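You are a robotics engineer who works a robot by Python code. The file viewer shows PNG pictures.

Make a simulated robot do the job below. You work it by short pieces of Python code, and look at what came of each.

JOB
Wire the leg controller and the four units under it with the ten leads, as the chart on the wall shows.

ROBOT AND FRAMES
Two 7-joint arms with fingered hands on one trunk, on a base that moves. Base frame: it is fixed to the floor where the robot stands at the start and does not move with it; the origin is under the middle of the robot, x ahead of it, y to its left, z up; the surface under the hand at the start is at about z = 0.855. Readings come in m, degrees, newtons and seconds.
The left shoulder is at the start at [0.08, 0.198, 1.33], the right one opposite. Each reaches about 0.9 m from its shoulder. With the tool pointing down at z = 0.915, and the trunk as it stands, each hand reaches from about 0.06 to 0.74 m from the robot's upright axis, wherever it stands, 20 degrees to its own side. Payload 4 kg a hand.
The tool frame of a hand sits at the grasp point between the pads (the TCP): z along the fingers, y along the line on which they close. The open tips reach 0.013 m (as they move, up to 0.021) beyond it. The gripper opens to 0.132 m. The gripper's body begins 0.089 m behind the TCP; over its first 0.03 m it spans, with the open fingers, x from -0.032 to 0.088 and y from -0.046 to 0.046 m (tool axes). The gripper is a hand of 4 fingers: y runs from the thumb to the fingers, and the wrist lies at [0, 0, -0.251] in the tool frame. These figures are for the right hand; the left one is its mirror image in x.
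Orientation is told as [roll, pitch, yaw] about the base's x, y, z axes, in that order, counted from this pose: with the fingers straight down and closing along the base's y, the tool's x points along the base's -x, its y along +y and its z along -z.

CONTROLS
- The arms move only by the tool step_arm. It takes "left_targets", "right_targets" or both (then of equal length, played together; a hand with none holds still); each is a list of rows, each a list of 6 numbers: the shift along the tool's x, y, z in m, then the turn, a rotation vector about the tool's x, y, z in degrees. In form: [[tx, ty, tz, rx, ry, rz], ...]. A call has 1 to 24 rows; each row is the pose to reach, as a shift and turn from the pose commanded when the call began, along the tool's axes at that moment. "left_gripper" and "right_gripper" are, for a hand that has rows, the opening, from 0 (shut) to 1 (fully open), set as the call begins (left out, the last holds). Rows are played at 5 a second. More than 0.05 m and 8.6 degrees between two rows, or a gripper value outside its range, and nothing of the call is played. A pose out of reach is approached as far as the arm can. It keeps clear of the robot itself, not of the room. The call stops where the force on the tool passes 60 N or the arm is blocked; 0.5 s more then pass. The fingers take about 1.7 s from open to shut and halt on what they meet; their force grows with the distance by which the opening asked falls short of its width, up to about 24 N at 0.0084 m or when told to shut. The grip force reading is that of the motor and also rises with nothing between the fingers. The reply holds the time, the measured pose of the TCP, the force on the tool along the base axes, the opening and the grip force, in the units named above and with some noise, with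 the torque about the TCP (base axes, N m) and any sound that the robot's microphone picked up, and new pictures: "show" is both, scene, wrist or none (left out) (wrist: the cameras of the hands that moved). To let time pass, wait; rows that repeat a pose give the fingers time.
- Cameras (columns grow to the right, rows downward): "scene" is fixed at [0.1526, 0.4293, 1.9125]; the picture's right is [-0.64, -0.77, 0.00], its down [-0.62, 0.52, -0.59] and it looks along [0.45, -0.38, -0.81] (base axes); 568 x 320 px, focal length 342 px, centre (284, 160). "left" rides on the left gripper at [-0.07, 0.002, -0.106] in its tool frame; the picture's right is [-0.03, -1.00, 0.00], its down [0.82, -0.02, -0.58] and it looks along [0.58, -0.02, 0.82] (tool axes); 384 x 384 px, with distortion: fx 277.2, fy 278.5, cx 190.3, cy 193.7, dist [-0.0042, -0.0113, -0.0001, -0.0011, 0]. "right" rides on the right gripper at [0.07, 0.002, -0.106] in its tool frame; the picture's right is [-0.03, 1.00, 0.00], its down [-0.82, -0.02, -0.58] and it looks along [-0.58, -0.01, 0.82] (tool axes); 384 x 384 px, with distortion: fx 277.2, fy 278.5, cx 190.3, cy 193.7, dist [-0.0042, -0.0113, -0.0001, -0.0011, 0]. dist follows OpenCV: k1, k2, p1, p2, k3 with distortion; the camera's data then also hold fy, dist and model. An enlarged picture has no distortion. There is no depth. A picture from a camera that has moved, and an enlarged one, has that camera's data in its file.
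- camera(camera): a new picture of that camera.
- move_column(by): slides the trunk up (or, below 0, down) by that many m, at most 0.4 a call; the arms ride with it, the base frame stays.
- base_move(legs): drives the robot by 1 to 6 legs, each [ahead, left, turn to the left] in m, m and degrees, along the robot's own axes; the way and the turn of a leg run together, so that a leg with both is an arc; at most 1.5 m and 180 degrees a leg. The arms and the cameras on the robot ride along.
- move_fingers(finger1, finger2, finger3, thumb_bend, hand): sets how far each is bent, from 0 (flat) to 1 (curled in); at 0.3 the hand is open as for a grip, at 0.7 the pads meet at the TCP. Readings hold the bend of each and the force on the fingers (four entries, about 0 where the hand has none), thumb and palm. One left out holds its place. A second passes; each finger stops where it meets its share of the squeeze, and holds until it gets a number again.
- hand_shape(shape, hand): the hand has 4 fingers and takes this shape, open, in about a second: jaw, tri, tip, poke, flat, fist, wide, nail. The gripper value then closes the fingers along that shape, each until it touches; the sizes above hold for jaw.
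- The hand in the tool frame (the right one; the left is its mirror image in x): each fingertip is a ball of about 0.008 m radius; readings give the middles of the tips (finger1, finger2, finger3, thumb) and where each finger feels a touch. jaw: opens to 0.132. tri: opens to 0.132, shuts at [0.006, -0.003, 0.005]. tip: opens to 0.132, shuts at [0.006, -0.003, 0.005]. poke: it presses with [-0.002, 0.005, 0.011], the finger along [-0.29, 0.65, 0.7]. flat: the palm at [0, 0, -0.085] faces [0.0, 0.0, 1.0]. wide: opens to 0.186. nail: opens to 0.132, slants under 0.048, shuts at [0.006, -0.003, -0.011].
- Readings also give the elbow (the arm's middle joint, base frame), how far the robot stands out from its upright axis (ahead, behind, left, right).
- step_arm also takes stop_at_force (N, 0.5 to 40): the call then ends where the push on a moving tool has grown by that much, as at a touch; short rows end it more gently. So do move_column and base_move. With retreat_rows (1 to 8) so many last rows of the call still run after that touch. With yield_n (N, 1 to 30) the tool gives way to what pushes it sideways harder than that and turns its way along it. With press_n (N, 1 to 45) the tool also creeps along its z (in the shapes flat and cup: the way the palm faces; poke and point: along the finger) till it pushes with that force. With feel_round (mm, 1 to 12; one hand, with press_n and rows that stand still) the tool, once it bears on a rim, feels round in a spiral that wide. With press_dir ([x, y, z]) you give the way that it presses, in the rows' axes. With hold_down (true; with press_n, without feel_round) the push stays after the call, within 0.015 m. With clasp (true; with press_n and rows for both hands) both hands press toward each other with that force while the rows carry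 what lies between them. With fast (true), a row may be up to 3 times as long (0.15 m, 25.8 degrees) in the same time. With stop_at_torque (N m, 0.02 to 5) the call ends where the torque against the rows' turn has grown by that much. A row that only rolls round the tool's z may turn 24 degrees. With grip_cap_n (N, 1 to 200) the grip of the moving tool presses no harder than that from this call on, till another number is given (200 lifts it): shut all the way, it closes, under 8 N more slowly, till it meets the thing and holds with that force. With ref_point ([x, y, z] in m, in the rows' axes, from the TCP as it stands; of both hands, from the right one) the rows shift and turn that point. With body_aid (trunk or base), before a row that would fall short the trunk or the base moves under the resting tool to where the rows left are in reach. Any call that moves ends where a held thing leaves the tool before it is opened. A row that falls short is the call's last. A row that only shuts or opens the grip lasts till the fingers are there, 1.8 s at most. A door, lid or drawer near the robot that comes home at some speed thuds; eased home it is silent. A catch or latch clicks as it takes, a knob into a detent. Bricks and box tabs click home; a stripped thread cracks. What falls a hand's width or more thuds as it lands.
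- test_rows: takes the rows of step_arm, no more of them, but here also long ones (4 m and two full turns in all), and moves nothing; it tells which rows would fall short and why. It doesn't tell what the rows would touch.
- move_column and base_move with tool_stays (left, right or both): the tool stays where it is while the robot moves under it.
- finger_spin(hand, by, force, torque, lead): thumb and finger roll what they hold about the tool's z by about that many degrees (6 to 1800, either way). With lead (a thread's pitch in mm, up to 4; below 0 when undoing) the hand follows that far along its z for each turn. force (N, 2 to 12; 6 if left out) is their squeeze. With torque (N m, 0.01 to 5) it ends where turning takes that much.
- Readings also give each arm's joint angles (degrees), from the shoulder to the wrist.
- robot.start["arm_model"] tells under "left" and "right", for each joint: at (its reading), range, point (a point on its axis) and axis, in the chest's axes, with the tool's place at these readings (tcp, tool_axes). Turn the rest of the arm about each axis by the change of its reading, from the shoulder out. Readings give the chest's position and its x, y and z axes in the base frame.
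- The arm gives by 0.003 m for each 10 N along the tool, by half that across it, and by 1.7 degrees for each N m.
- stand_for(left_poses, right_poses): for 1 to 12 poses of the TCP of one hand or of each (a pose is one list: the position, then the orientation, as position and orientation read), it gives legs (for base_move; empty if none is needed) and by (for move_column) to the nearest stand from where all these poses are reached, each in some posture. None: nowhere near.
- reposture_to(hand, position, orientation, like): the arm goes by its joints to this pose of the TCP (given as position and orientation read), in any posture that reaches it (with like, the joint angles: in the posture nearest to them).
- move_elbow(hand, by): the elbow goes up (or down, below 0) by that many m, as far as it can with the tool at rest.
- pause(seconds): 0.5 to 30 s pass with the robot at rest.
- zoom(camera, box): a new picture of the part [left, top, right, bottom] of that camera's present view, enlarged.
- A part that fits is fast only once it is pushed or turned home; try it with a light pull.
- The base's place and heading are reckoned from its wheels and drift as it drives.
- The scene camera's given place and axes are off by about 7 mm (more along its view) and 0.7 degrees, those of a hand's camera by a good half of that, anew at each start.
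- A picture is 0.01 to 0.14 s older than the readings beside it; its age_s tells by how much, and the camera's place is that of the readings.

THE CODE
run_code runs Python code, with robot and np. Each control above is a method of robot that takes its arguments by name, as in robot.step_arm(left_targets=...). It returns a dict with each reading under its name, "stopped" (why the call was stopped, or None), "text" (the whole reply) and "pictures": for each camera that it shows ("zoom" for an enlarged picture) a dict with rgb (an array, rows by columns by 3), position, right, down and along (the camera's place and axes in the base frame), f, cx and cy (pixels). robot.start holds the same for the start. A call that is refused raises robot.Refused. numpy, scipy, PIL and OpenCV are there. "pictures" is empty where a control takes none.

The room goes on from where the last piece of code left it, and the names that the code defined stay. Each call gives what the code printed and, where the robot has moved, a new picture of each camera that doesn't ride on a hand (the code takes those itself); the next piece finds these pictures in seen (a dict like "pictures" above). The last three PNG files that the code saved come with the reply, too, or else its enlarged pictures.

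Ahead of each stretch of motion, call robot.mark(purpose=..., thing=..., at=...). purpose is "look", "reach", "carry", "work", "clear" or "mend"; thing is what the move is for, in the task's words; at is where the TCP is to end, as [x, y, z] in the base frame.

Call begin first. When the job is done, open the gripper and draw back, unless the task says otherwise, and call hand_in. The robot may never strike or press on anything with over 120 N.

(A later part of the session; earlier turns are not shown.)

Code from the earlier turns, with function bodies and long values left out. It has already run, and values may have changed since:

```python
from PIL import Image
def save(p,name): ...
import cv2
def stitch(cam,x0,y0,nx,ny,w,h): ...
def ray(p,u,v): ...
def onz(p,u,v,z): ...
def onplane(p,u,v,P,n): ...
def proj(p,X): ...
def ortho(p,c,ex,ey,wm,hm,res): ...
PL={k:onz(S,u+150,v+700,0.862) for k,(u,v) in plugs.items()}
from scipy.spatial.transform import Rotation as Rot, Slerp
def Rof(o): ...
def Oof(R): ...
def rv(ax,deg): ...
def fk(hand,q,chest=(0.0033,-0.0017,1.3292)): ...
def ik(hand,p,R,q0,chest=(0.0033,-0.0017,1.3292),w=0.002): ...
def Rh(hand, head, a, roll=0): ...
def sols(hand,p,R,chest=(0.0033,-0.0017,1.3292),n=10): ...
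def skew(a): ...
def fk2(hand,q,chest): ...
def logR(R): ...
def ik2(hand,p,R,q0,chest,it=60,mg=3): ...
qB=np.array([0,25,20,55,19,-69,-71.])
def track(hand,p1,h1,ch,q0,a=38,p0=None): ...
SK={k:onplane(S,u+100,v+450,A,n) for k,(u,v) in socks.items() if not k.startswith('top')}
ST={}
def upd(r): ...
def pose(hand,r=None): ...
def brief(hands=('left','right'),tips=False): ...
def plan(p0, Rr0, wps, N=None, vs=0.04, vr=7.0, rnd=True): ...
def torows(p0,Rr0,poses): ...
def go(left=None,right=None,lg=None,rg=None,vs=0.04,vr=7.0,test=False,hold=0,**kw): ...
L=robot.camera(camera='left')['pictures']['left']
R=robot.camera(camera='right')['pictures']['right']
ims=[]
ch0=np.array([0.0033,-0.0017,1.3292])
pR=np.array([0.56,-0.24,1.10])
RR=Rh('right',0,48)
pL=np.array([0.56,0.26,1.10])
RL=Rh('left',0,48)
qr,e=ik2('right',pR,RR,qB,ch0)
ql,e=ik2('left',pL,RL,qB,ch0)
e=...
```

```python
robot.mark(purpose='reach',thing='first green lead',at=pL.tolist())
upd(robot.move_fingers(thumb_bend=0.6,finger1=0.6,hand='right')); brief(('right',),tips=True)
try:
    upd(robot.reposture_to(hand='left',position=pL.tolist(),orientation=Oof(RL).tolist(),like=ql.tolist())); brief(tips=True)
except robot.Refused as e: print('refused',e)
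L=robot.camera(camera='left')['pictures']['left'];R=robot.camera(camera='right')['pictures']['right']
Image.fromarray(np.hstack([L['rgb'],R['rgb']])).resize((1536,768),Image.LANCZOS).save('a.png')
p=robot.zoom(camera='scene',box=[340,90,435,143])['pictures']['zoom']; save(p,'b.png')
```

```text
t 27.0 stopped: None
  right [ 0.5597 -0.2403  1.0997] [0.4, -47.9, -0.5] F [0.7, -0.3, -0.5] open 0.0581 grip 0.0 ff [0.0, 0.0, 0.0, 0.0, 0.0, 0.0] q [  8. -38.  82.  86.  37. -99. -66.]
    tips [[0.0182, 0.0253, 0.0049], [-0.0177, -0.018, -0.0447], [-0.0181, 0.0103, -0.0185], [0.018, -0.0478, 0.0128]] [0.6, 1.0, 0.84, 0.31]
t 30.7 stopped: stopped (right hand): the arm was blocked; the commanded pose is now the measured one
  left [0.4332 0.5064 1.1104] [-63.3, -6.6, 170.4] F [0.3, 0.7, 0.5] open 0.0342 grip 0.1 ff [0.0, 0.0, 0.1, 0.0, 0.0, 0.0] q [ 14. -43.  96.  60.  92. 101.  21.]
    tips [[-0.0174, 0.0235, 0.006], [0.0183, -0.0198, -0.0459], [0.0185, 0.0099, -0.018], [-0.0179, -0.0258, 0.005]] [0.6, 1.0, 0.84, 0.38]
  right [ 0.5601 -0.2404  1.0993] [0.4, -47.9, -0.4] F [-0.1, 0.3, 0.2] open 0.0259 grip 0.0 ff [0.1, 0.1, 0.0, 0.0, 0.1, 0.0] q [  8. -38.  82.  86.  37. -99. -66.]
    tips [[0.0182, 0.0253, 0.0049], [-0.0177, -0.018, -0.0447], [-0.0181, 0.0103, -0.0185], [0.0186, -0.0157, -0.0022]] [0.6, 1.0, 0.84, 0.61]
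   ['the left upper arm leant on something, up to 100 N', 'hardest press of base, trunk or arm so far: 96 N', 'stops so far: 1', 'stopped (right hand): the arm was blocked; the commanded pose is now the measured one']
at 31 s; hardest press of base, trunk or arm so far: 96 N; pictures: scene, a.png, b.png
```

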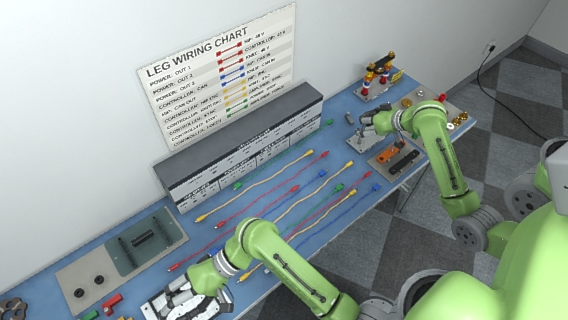

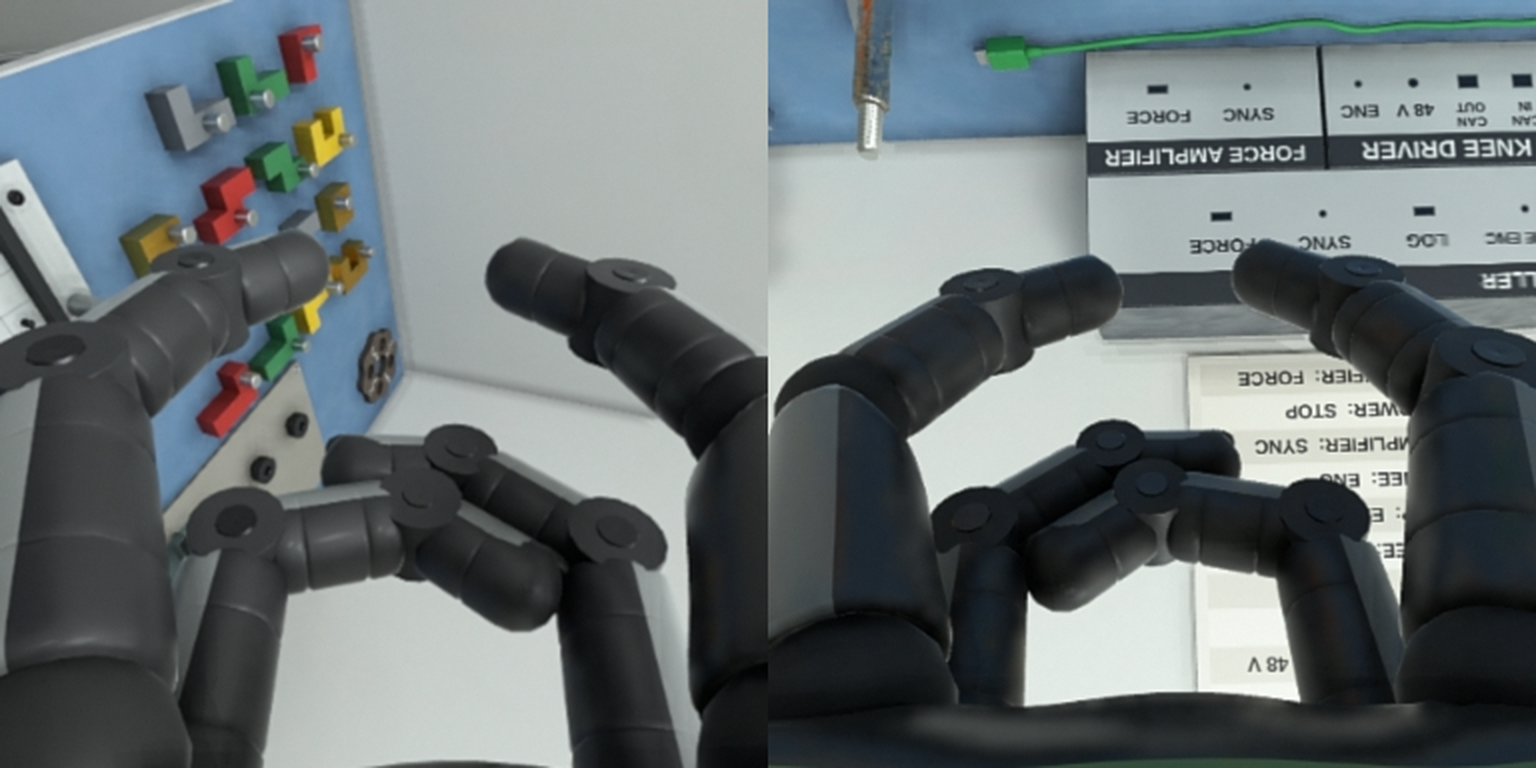

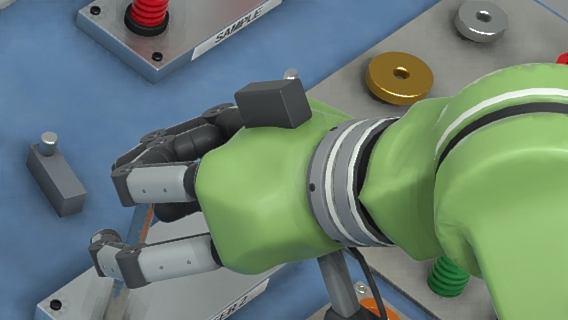

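```python
p0,Rc=pose('left')
print(fk2('left',np.array(ST['left_joint angles']),np.array(ST['chest position']))[2].round(3), ST['chest position'], ST['robot x, y, heading'])
w=[([0.58,0.44,1.12],Rc)]
go(left=w,test=True)
robot.mark(purpose='mend',thing='left arm, folded too far back',at=[0.58,0.44,1.12])
go(left=w); brief()
print(ST['chest position'], ST['robot x, y, heading'])
```

```text
[[ 0.079  0.198  1.427]
 [ 0.079  0.198  1.327]
 [-0.031  0.169  1.203]
 [ 0.121  0.209  1.134]
 [ 0.222  0.235  1.14 ]
 [ 0.406  0.282  1.224]
 [ 0.413  0.344  1.193]] [0.0021, -0.0006, 1.3267] [0.0004, -0.0025, 0.0]
5 rows: every row is in reach
left fingertips at the last pose, as now bent (base frame): [[0.559, 0.435, 1.1], [0.596, 0.403, 1.158], [0.594, 0.414, 1.12], [0.567, 0.455, 1.144]]
t 32.8 stopped: None
  left [0.5818 0.4351 1.1217] [-63.3, -6.6, 170.3] F [0.5, 0.1, -0.4] open 0.0342 grip 0.0 ff [0.0, 0.1, 0.0, 0.1, 0.0, 0.1] q [  2.   1.  78.  31.  81. 113.  24.]
  right [ 0.5602 -0.2394  1.0992] [0.4, -47.9, -0.5] F [-0.7, 0.1, -0.1] open 0.0259 grip 0.2 ff [0.1, 0.0, 0.0, 0.1, 0.0, 0.0] q [  8. -39.  84.  86.  37. -99. -66.]
   ["left joints allow a turn about the tool's z of: [200.0, -170.0]", 'the left upper arm leant on something, up to 15 N', 'hardest press of base, trunk or arm so far: 96 N', 'stops so far: 1']
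[0.0045, -0.0005, 1.3248] [0.0004, -0.0025, 0.0]
at 33 s; hardest press of base, trunk or arm so far: 96 N; pictures: scene
```

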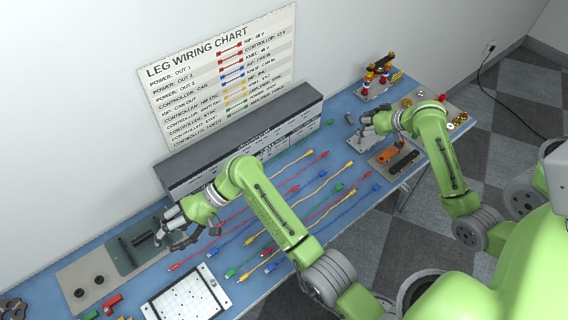

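```python
pL=np.array([0.68,0.20,1.10]); RL=Rh('left',0,48)
ql,e=ik2('left',pL,RL,np.array([0,0,65,60,25,-85,-68.]),ch0); print(ql,e)
q0=np.array(ST['left_joint angles'])
print([fk2('left',q0+(ql-q0)*s,ch0)[0].round(2).tolist() for s in np.linspace(0,1,9)])
robot.mark(purpose='reach',thing='first green lead',at=pL.tolist())
try:
    upd(robot.reposture_to(hand='left',position=pL.tolist(),orientation=Oof(RL).tolist(),like=ql.tolist())); brief(tips=True)
except robot.Refused as e: print('refused',e)
L=robot.camera(camera='left')['pictures']['left'];R=robot.camera(camera='right')['pictures']['right']
Image.fromarray(np.hstack([L['rgb'][::-1,::-1],R['rgb'][::-1,::-1]])).resize((1536,768),Image.LANCZOS).save('a.png')
u,v=proj(robot.start['pictures']['scene'],pL+[-0.06,0,0.06]);print(u,v)
p=robot.zoom(camera='scene',box=[u-55,v-31,u+55,v+31])['pictures']['zoom']; save(p,'b.png')
```

```text
[  0.4389  -7.2779  69.9304  63.2013  28.1877 -93.2209 -62.5073] 1.5237122594097478e-05
[[0.58, 0.43, 1.13], [0.62, 0.45, 1.24], [0.67, 0.41, 1.33], [0.71, 0.33, 1.39], [0.74, 0.24, 1.39], [0.75, 0.17, 1.34], [0.75, 0.13, 1.26], [0.73, 0.14, 1.17], [0.68, 0.2, 1.1]]
t 37.8 stopped: None
  left [0.6801 0.1999 1.0998] [0.0, 47.9, 179.9] F [-0.3, -0.4, 0.4] open 0.0343 grip 0.1 ff [0.0, 0.2, 0.1, 0.1, 0.0, 0.0] q [  0.  -9.  74.  60.  28. -93. -63.]
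    tips [[-0.0174, 0.0235, 0.006], [0.0183, -0.0198, -0.0459], [0.0185, 0.0099, -0.018], [-0.0179, -0.0258, 0.005]] [0.6, 1.0, 0.84, 0.38]
  right [ 0.5597 -0.2393  1.1005] [0.4, -48.0, -0.5] F [-0.4, -0.1, 0.3] open 0.0259 grip 0.0 ff [0.0, 0.1, 0.0, 0.0, 0.1, 0.0] q [  8. -40.  85.  85.  37. -99. -66.]
    tips [[0.0182, 0.0253, 0.0049], [-0.0177, -0.018, -0.0447], [-0.0181, 0.0103, -0.0185], [0.0186, -0.0157, -0.0022]] [0.6, 1.0, 0.84, 0.61]
   ['hardest press of base, trunk or arm so far: 96 N', 'stops so far: 1']
236.92630041706343 174.54518640113716
at 38 s; hardest press of base, trunk or arm so far: 96 N; pictures: scene, a.png, b.png
```

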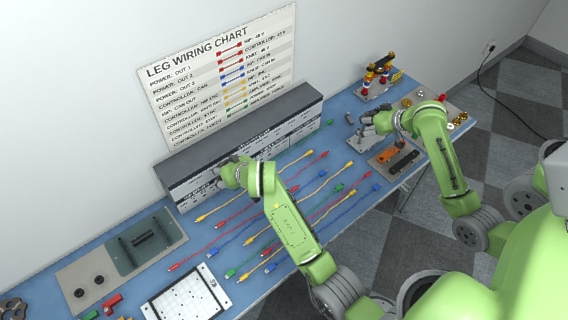

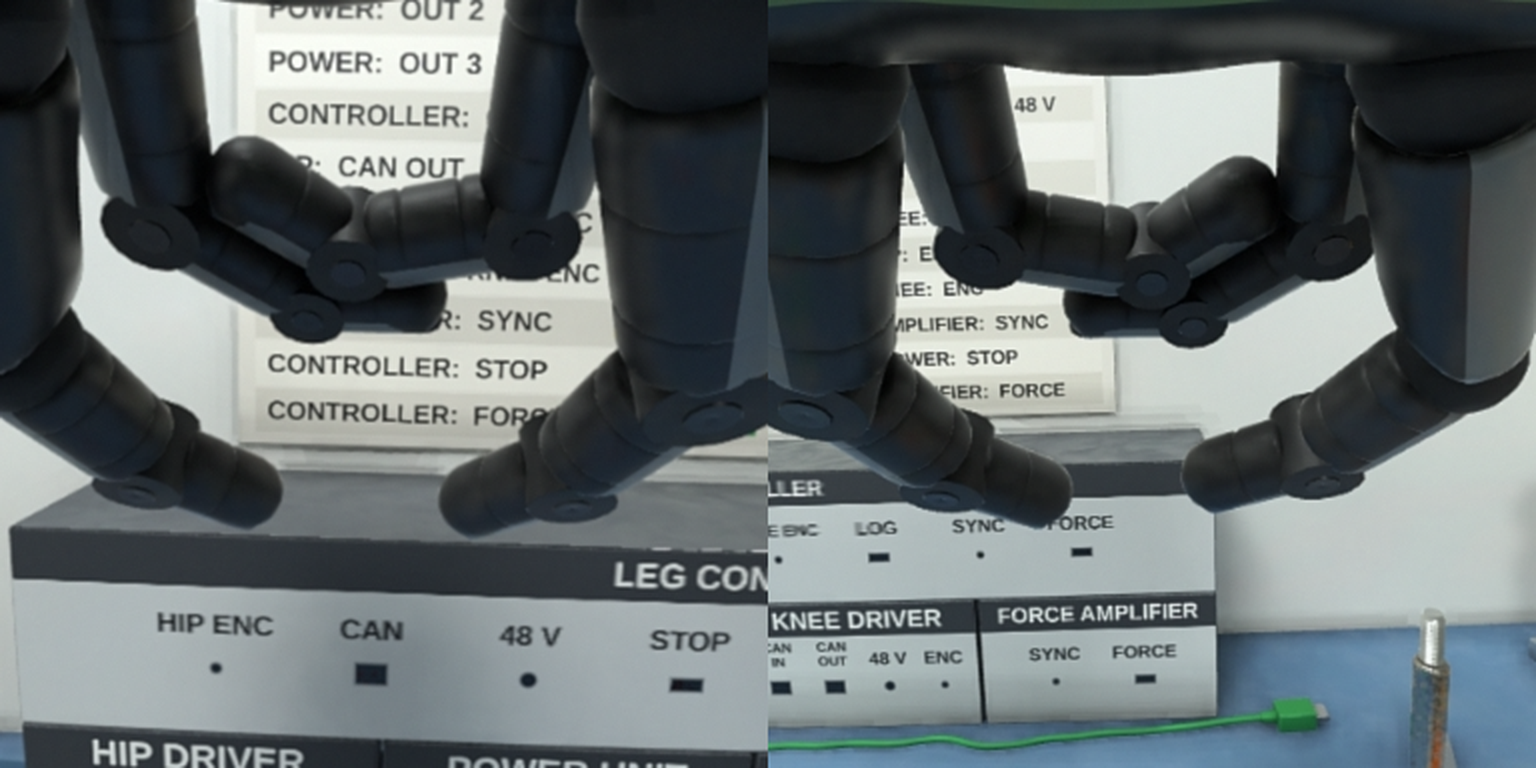

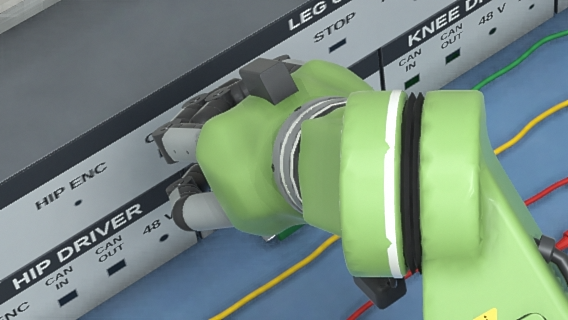

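```python
from PIL import ImageDraw
def grab(cam,box):
    p=robot.zoom(camera=cam,box=[float(b) for b in box])['pictures']['zoom']; p=dict(p); p['cam']=cam; p['rgb']=np.asarray(p['rgb']); return p
V0={'left':grab('left',[0,0,384,384]),'right':grab('right',[0,0,384,384])}
for h in V0: print({k:v for k,v in V0[h].items() if k!='rgb'})
SC=robot.start['pictures']['scene']
ims=[]
for h in('right','left'):
    p,Rt=pose(h); sx=1 if h=='right' else -1
    c=p+Rt@[0.05*sx,0,-0.10]; u,v=proj(SC,c)
    z=grab('scene',[u-47,v-26.5,u+47,v+26.5]); im=Image.fromarray(z['rgb']).resize((1136,640),Image.LANCZOS); d=ImageDraw.Draw(im)
    for q,col in(([0.07*sx,0.002,-0.106],'red'),([0.088*sx,0,-0.089],'blue'),([0.088*sx,0,-0.119],'blue'),([0,0,0],'white'),([-0.035*sx,0,-0.138],'yellow')):
        a,b=proj(z,p+Rt@q)*2; d.ellipse([a-4,b-4,a+4,b+4],outline=col,width=2)
    ims.append(np.array(im))
Image.fromarray(np.vstack(ims)).save('a.png')
```

```text
{'position': array([0.5536, 0.1985, 1.1182]), 'right': array([-0.0145,  0.9997, -0.0184]), 'down': array([0.1188, 0.02  , 0.9927]), 'along': array([ 0.9928,  0.0122, -0.119 ]), 'f': 273.0, 'cx': 189.6, 'cy': 193.6, 'age_s': 0.051, 'cam': 'left'}
{'position': array([ 0.4365, -0.2381,  1.1183]), 'right': array([0.0199, 0.9995, 0.0226]), 'down': array([ 0.1159, -0.0248,  0.9929]), 'along': array([ 0.9931, -0.0172, -0.1162]), 'f': 273.0, 'cx': 189.6, 'cy': 193.6, 'age_s': 0.038, 'cam': 'right'}
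at 38 s; hardest press of base, trunk or arm so far: 96 N; pictures: a.png
```

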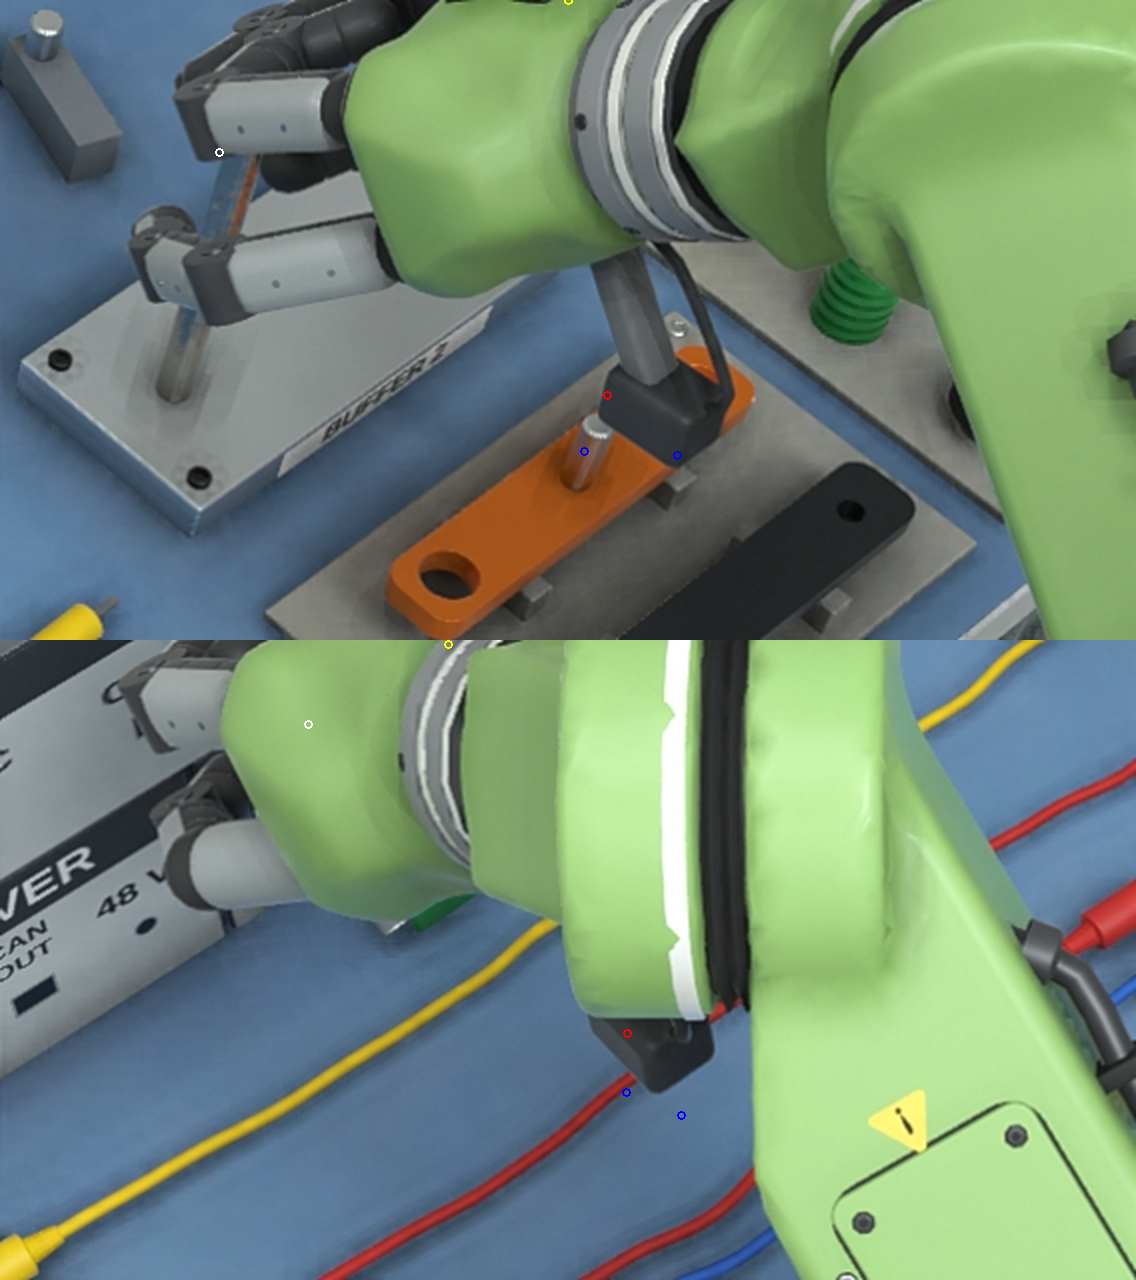

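```python
TILT=50.;BETA=12.
SX={'right':1.,'left':-1.}
def Rg(head,pitch=0,roll=0):
    # grip frame: columns forward,left,up ; pitch>0 = nose up ; roll>0 = left side up
    return rv([0,0,1],head)@rv([0,1,0],-pitch)@rv([1,0,0],roll)
def GT(hand,a=None,beta=None):
    # tool orientation expressed in grip frame
    a=TILT if a is None else a; beta=BETA if beta is None else beta
    return Rh(hand,0,a)@rv([1,0,0],-beta)
PC={h:np.array([0.018*SX[h],0.004,0.002]) for h in SX}
def tool(hand,P,head,pitch=0,roll=0,a=None):
    R=Rg(head,pitch,roll)@GT(hand,a); return np.array(P,float)-R@PC[hand],R
def track2(hand,P,head,ch):
    P0=np.array([0.72,(0.2 if hand=='left' else -0.2)+ch[1],0.92]); q=qB
    for s in np.linspace(0,1,7):
        q,e=ik2(hand,*tool(hand,P0+(np.array(P)-P0)*s,head*s),q,ch,it=40)
    return q,e
print(GT('right'),GT('left'))
cases=[(k,'left' if k[-1]=='L' else 'right',PL[k],(90 if k[-1]=='L' else -90)*(0.5 if k[:2]=='G1' else 1)) for k in PL]
cases+=[(k+'/'+h[0],h,SK[k]+[-0.021,0,0],-1.3) for k in SK for h in('left','right') if k not in('c_log','k_canout')]
for bx,by,dz in [(0.08,-0.06,0),(0.10,-0.06,-0.05),(0.12,-0.06,0),(0.12,-0.06,-0.05),(0.10,0.0,-0.05),(0.10,0.04,-0.05),(0.10,0.08,-0.05),(0.06,0.05,0)]:
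    ch=np.array([0.0033+bx,by,1.3292+dz]); bad=[]
    for k,h,P,hd in cases:
        q,e=track2(h,P,hd,ch)
        if e>1e-3: bad.append(f'{k}:{int(e*1000)}')
    print(bx,by,dz,bad)
```

```text
[[-0.6428 -0.1593  0.7493]
 [ 0.      0.9781  0.2079]
 [-0.766   0.1336 -0.6287]] [[ 0.6428 -0.1593  0.7493]
 [-0.     -0.9781 -0.2079]
 [ 0.766   0.1336 -0.6287]]
0.08 -0.06 0 ['R2R:4', 'c_hipenc/r:17', 'h_enc/r:101', 'h_canin/r:74', 'h_canout/r:46', 'h_48/r:18']
0.1 -0.06 -0.05 ['h_enc/r:62', 'h_canin/r:40', 'h_canout/r:9']
0.12 -0.06 0 ['h_enc/r:72', 'h_canin/r:47', 'h_canout/r:17']
0.12 -0.06 -0.05 ['h_enc/r:55', 'h_canin/r:29']
0.1 0.0 -0.05 ['h_enc/r:26']
0.1 0.04 -0.05 []
0.1 0.08 -0.05 ['a_force/l:4']
0.06 0.05 0 ['h_enc/r:37', 'h_canin/r:8', 'a_force/l:34']
at 38 s; hardest press of base, trunk or arm so far: 96 N; pictures: none, as the robot has not moved
```

```python
def grip(hand):
    p,R=pose(hand); Gm=R@GT(hand).T; P=p+R@PC[hand]
    e=Rot.from_matrix(Gm).as_euler('ZYX',degrees=True)
    return P,e[0],-e[1],e[2]
w=[tool('left',[0.68,0.14,1.02],15),tool('left',[0.70,0.09,0.94],35)]
go(left=w,test=True)
robot.mark(purpose='reach',thing='left plug of the green lead by the panel',at=w[-1][0].tolist())
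upd(robot.move_fingers(thumb_bend=0.58,finger1=0.6,hand='left'))
go(left=w); brief(tips=True)
upd(robot.base_move(legs=[[0.10,0,0]],tool_stays='left')); brief()
print(ST['robot x, y, heading'],ST['chest position'],ST['stands out'])
V={h:grab(h,[0,0,384,384]) for h in('left','right')}
Image.fromarray(np.hstack([V[h]['rgb'][::-1,::-1] for h in V])).resize((1536,768),Image.LANCZOS).save('a.png')
```

```text
5 rows: every row is in reach
left fingertips at the last pose, as now bent (base frame): [[0.712, 0.073, 0.94], [0.674, 0.113, 0.994], [0.707, 0.093, 0.981], [0.69, 0.117, 0.934]]
t 41.1 stopped: None
  left [0.7069 0.1    0.9533] [12.0, 50.1, -145.1] F [-0.3, 0.0, 0.0] open 0.03 grip 0.0 ff [0.0, 0.0, 0.0, 0.0, 0.0, 0.1] q [-20.   2.  52.  48. -14. -74. -15.]
    tips [[-0.0174, 0.0235, 0.006], [0.0183, -0.0198, -0.0459], [0.0185, 0.0099, -0.018], [-0.0178, -0.0196, -0.0008]] [0.6, 1.0, 0.84, 0.58]
  right [ 0.5599 -0.2398  1.1003] [0.5, -48.0, -0.5] F [0.0, 0.1, -0.3] open 0.0259 grip 0.1 ff [0.0, 0.0, 0.1, 0.0, 0.0, 0.1] q [  8. -40.  85.  85.  37. -99. -66.]
    tips [[0.0182, 0.0253, 0.0049], [-0.0177, -0.018, -0.0447], [-0.0181, 0.0103, -0.0185], [0.0186, -0.0157, -0.0022]] [0.6, 1.0, 0.84, 0.61]
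   ["left joints allow a turn about the tool's z of: [160.0, -180.0]", 'hardest press of base, trunk or arm so far: 96 N', 'stops so far: 1']
t 44.5 stopped: None
  left [0.7051 0.0995 0.9548] [12.1, 50.1, -145.1] F [0.4, 0.0, -0.6] open 0.03 grip 0.0 ff [0.0, 0.0, 0.1, 0.0, 0.0, 0.1] q [-26. -22.  62.  66. -13. -82. -10.]
  right [ 0.6576 -0.2407  1.1005] [0.5, -48.0, -0.5] F [-0.4, -0.2, -0.3] open 0.0259 grip 0.0 ff [0.1, 0.0, 0.0, 0.1, 0.0, 0.0] q [  8. -40.  85.  85.  37. -99. -66.]
   ['hardest press of base, trunk or arm so far: 96 N', 'stops so far: 1']
[0.098, 0.0002, 0.0] [0.0997, 0.0008, 1.3232] [0.624, 0.275, 0.299, 0.304]
at 44 s; hardest press of base, trunk or arm so far: 96 N; pictures: scene, a.png
```

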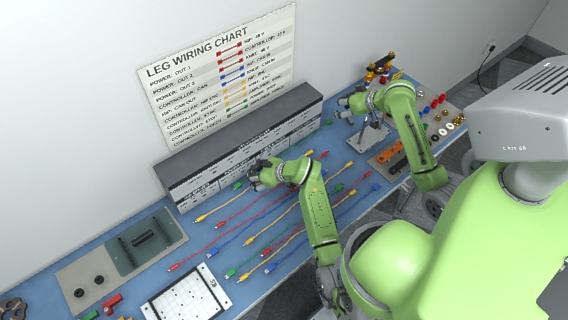

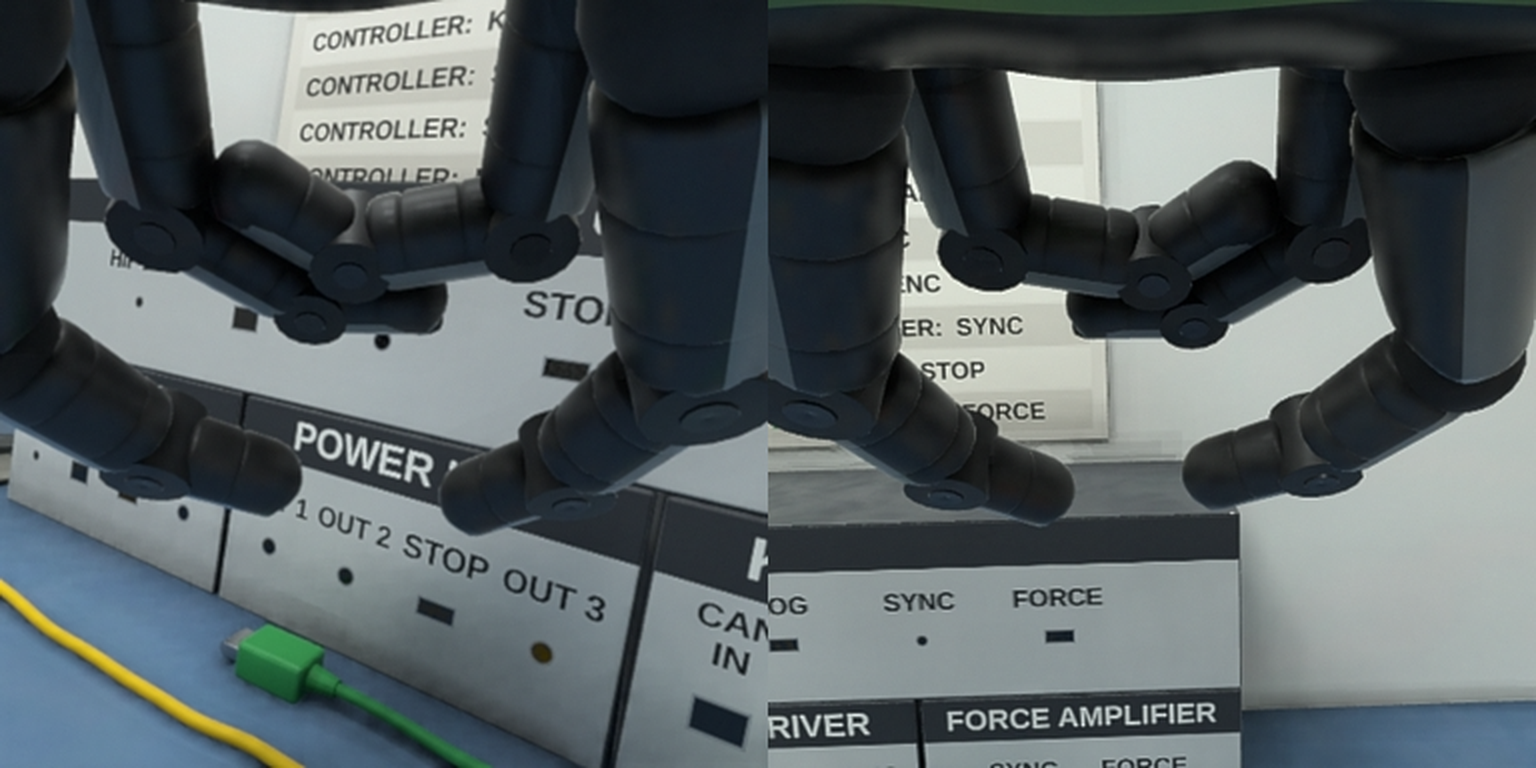

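```python
VIEWS=[]
def orth(M):
    U,_,Vt=np.linalg.svd(M); return U@Vt
def view(cam,box=(0,0,384,384),k=3,keep=True):
    # stitched sharp view; k = zoom factor
    s=384/k; nx=int(np.ceil((box[2]-box[0])/s-1e-6)); ny=int(np.ceil((box[3]-box[1])/s-1e-6))
    x0=min(box[0],384-nx*s); y0=min(box[1],384-ny*s); x0=max(x0,0);y0=max(y0,0)
    T=[[grab(cam,[x0+i*s,y0+j*s,x0+(i+1)*s,y0+(j+1)*s]) for i in range(nx)] for j in range(ny)]
    al=[t for row in T for t in row]; p=T[0][0]
    rgb=np.vstack([np.hstack([t['rgb'] for t in row]) for row in T])
    C=np.mean([t['position'] for t in al],0); M=orth(np.mean([np.array([t['right'],t['down'],t['along']]).T for t in al],0))
    cx=np.mean([T[j][i]['cx']+384*i for j in range(ny) for i in range(nx)]); cy=np.mean([T[j][i]['cy']+384*j for j in range(ny) for i in range(nx)])
    v=dict(cam=cam,rgb=rgb,C0=C,M0=M,f=p['f'],cx=cx,cy=cy,t=ST['clock'],sd=np.std([t['position'] for t in al],0),tcp=pose(cam),tips=np.array(ST[cam+'_fingertips']),tiles=[(t['f'],t['cx'],t['cy']) for t in al])
    if keep: VIEWS.append(v)
    return cal(v)
CAL={'left':np.zeros(6),'right':np.zeros(6)}
def cal(v,c=None):
    c=CAL[v['cam']] if c is None else c
    M=v['M0']@Rot.from_rotvec(c[3:]).as_matrix()
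    v['position']=v['C0']+v['M0']@c[:3]; v['right'],v['down'],v['along']=M.T; v['M']=M
    return v
def projN(p,X):
    d=np.atleast_2d(X)-p['position']; z=d@p['along']
    return np.c_[p['cx']+p['f']*(d@p['right'])/z,p['cy']+p['f']*(d@p['down'])/z]
def overlay(v,circles=(),lines=(),name=None,crop=None,scale=1,gamma=0.75):
    a=(255*(v['rgb']/255.)**gamma).astype(np.uint8); im=Image.fromarray(a)
    if scale!=1: im=im.resize((int(im.width*scale),int(im.height*scale)),Image.LANCZOS)
    d=ImageDraw.Draw(im)
    for X,rad,col in circles:
        z=(np.array(X)-v['position'])@v['along']
        if z<0.02: continue
        a,b=(proj(v,X)+0.0)*scale; rr=max(2,rad*v['f']/z*scale); d.ellipse([a-rr,b-rr,a+rr,b+rr],outline=col,width=1)
    for X,col in lines: d.line([tuple(x) for x in projN(v,X)*scale],fill=col,width=1)
    if crop is not None: im=im.crop([int(c*scale) for c in crop])
    if v.get('cam') in('left','right'): im=im.rotate(180)
    if name: im.save(name)
    return np.array(im)
def tipsW(v): return v['tcp'][0]+v['tips']@v['tcp'][1].T
vl=view('left'); vr=view('right')
print(vl['sd'],vl['tiles'],vl['f'],vl['cx'],vl['cy'])
for v,nm in((vl,'a.png'),(vr,'b.png')):
    overlay(v,[(t,0.008,'red') for t in tipsW(v)]+[(SK[k],0.003,'magenta') for k in SK]+[(PL['G1L'],0.002,'white')],name=nm)
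```

```text
[0. 0. 0.] [(816.6, 567.3, 576.1), (827.1, 186.1, 578.9), (809.0, -192.1, 573.6), (827.6, 569.7, 196.9), (831.4, 186.5, 196.9), (821.8, -195.1, 196.9), (817.1, 567.4, -182.3), (827.1, 186.1, -185.0), (809.0, -192.1, -179.8)] 816.6 571.0888888888888 580.911111111111
at 44 s; hardest press of base, trunk or arm so far: 96 N; pictures: a.png, b.png
```

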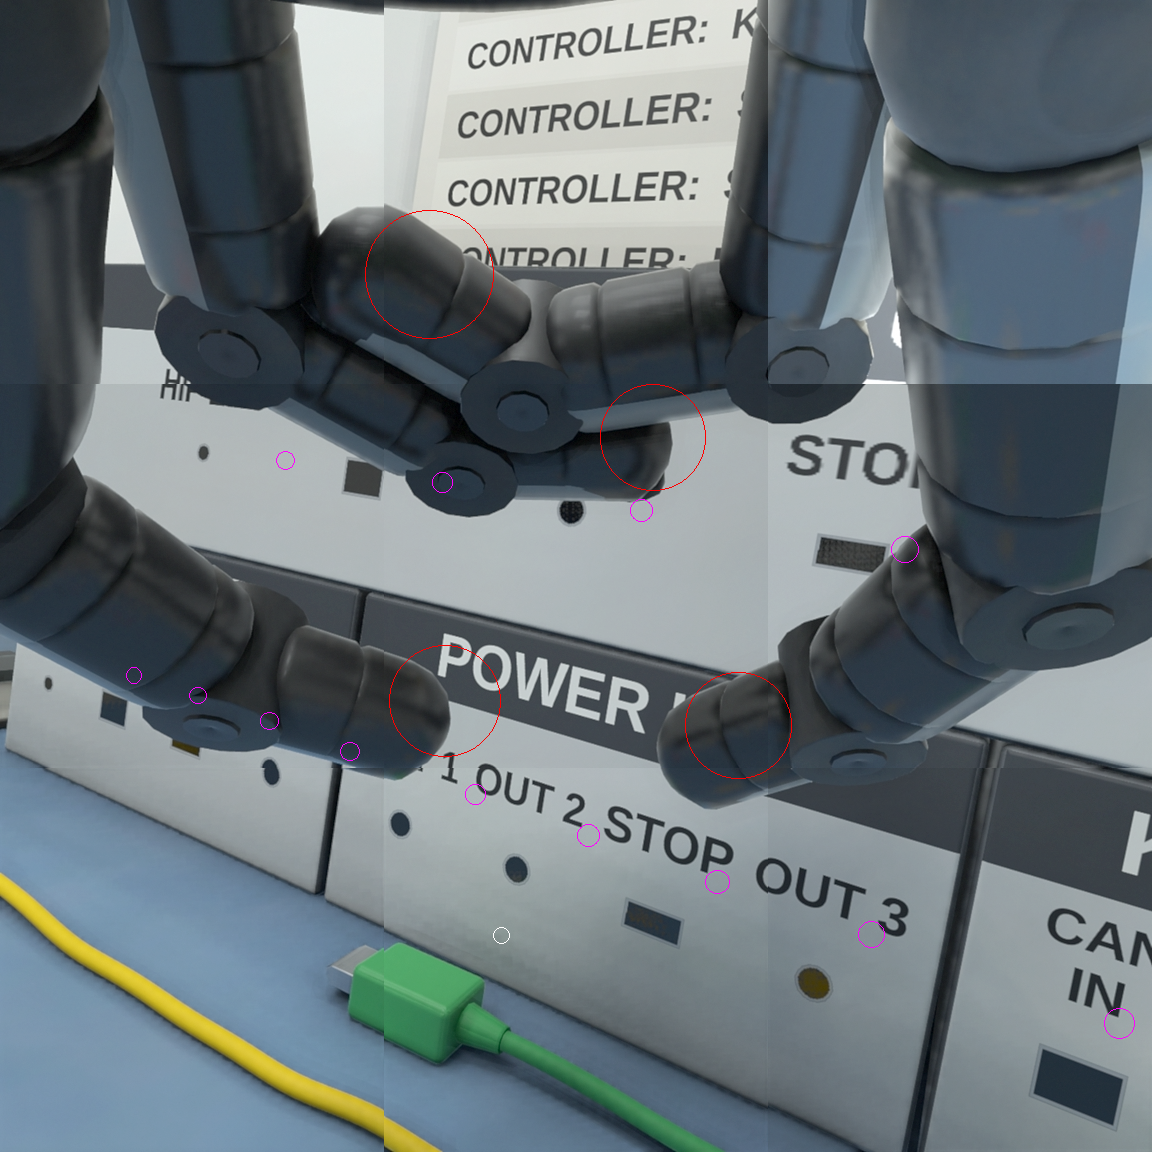

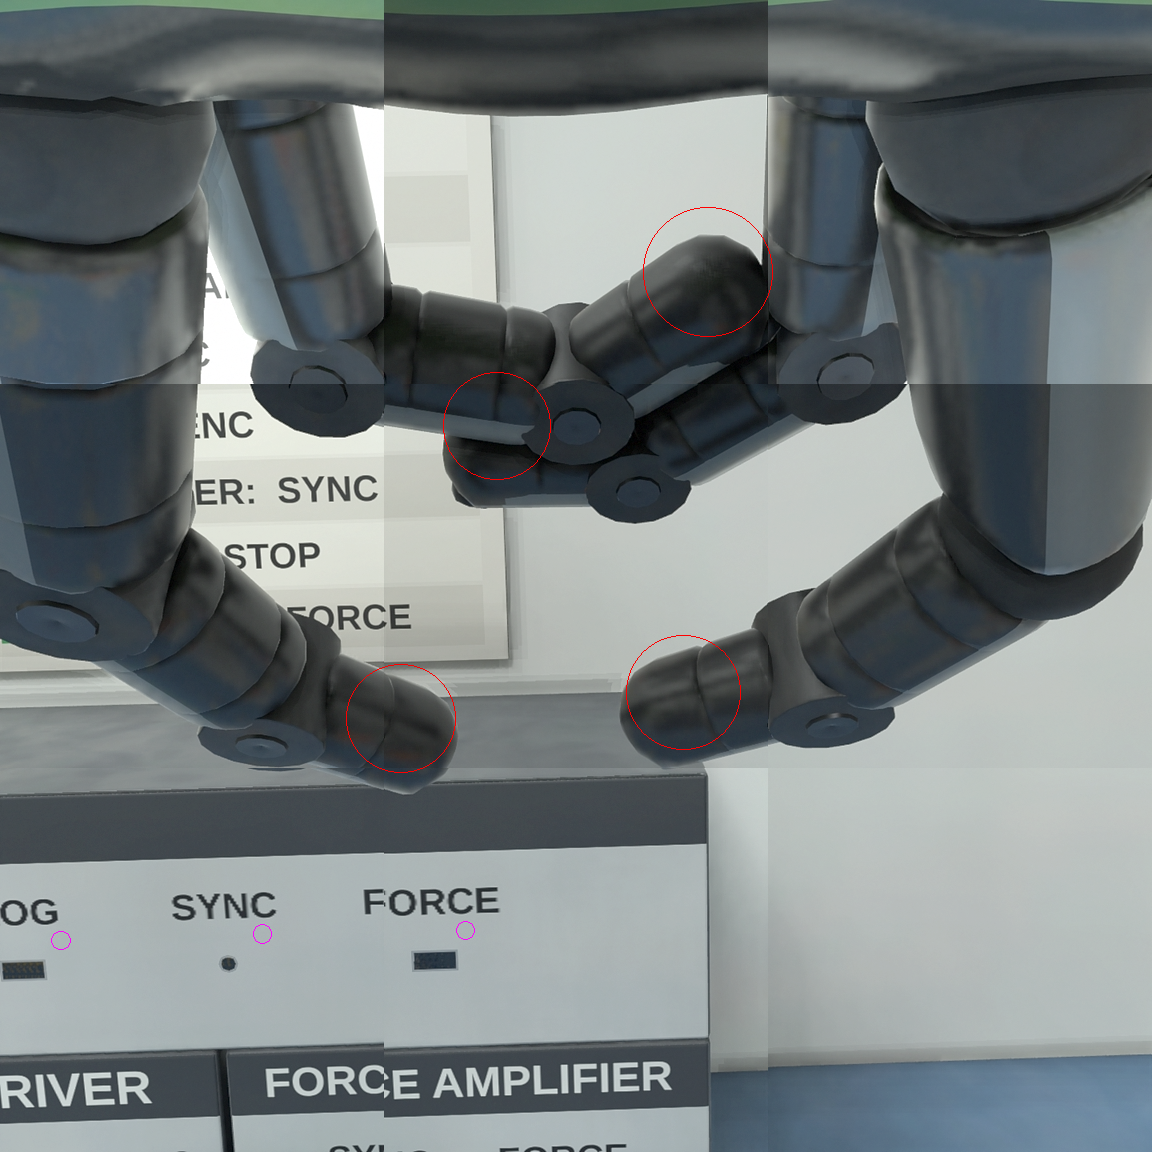

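```python
VIEWS=[]
def view(cam,box=(0,0,384,384),k=3,keep=True):
    s=384/k; st=s*0.92
    def starts(a,b):
        a=max(a,0);b=min(b,384)
        if b-a<=s: return [float(np.clip((a+b)/2-s/2,0,384-s))]
        n=int(np.ceil((b-a-s)/st))+1; return list(np.linspace(a,b-s,n))
    xs=starts(box[0],box[2]); ys=starts(box[1],box[3])
    f=277.2*k; cx=(190.3-xs[0])*k; cy=(193.7-ys[0])*k
    W=int((xs[-1]+s-xs[0])*k); H=int((ys[-1]+s-ys[0])*k)
    U,Vv=np.meshgrid((np.arange(W)+0.5-cx)/f,(np.arange(H)+0.5-cy)/f)
    acc=np.zeros((H,W,3),np.float32); ws=np.zeros((H,W),np.float32)
    for y in ys:
        for x in xs:
            t=grab(cam,[x,y,x+s,y+s])
            mu=(U*t['f']+t['cx']-0.5).astype(np.float32); mv=(Vv*t['f']+t['cy']-0.5).astype(np.float32)
            wt=np.clip(np.minimum(np.minimum(mu,383-mu),np.minimum(mv,383-mv)),0,30)
            acc+=cv2.remap(t['rgb'],mu,mv,cv2.INTER_LINEAR)*wt[...,None]; ws+=wt
    rgb=(acc/np.maximum(ws,1e-6)[...,None]).astype(np.uint8)
    v=dict(cam=cam,rgb=rgb,C0=np.array(t['position']),M0=orth(np.array([t['right'],t['down'],t['along']]).T),f=f,cx=cx,cy=cy,t=ST['clock'],tcp=pose(cam),tips=np.array(ST[cam+'_fingertips']),obs={},tipobs={},k=k)
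    if keep: VIEWS.append(v)
    return cal(v)
vl=view('left'); vr=view('right')
print(vl['rgb'].shape)
overlay(vl,name='a.png');overlay(vr,name='b.png')
```

```text
(1152, 1152, 3)
at 44 s; hardest press of base, trunk or arm so far: 96 N; pictures: a.png, b.png
```

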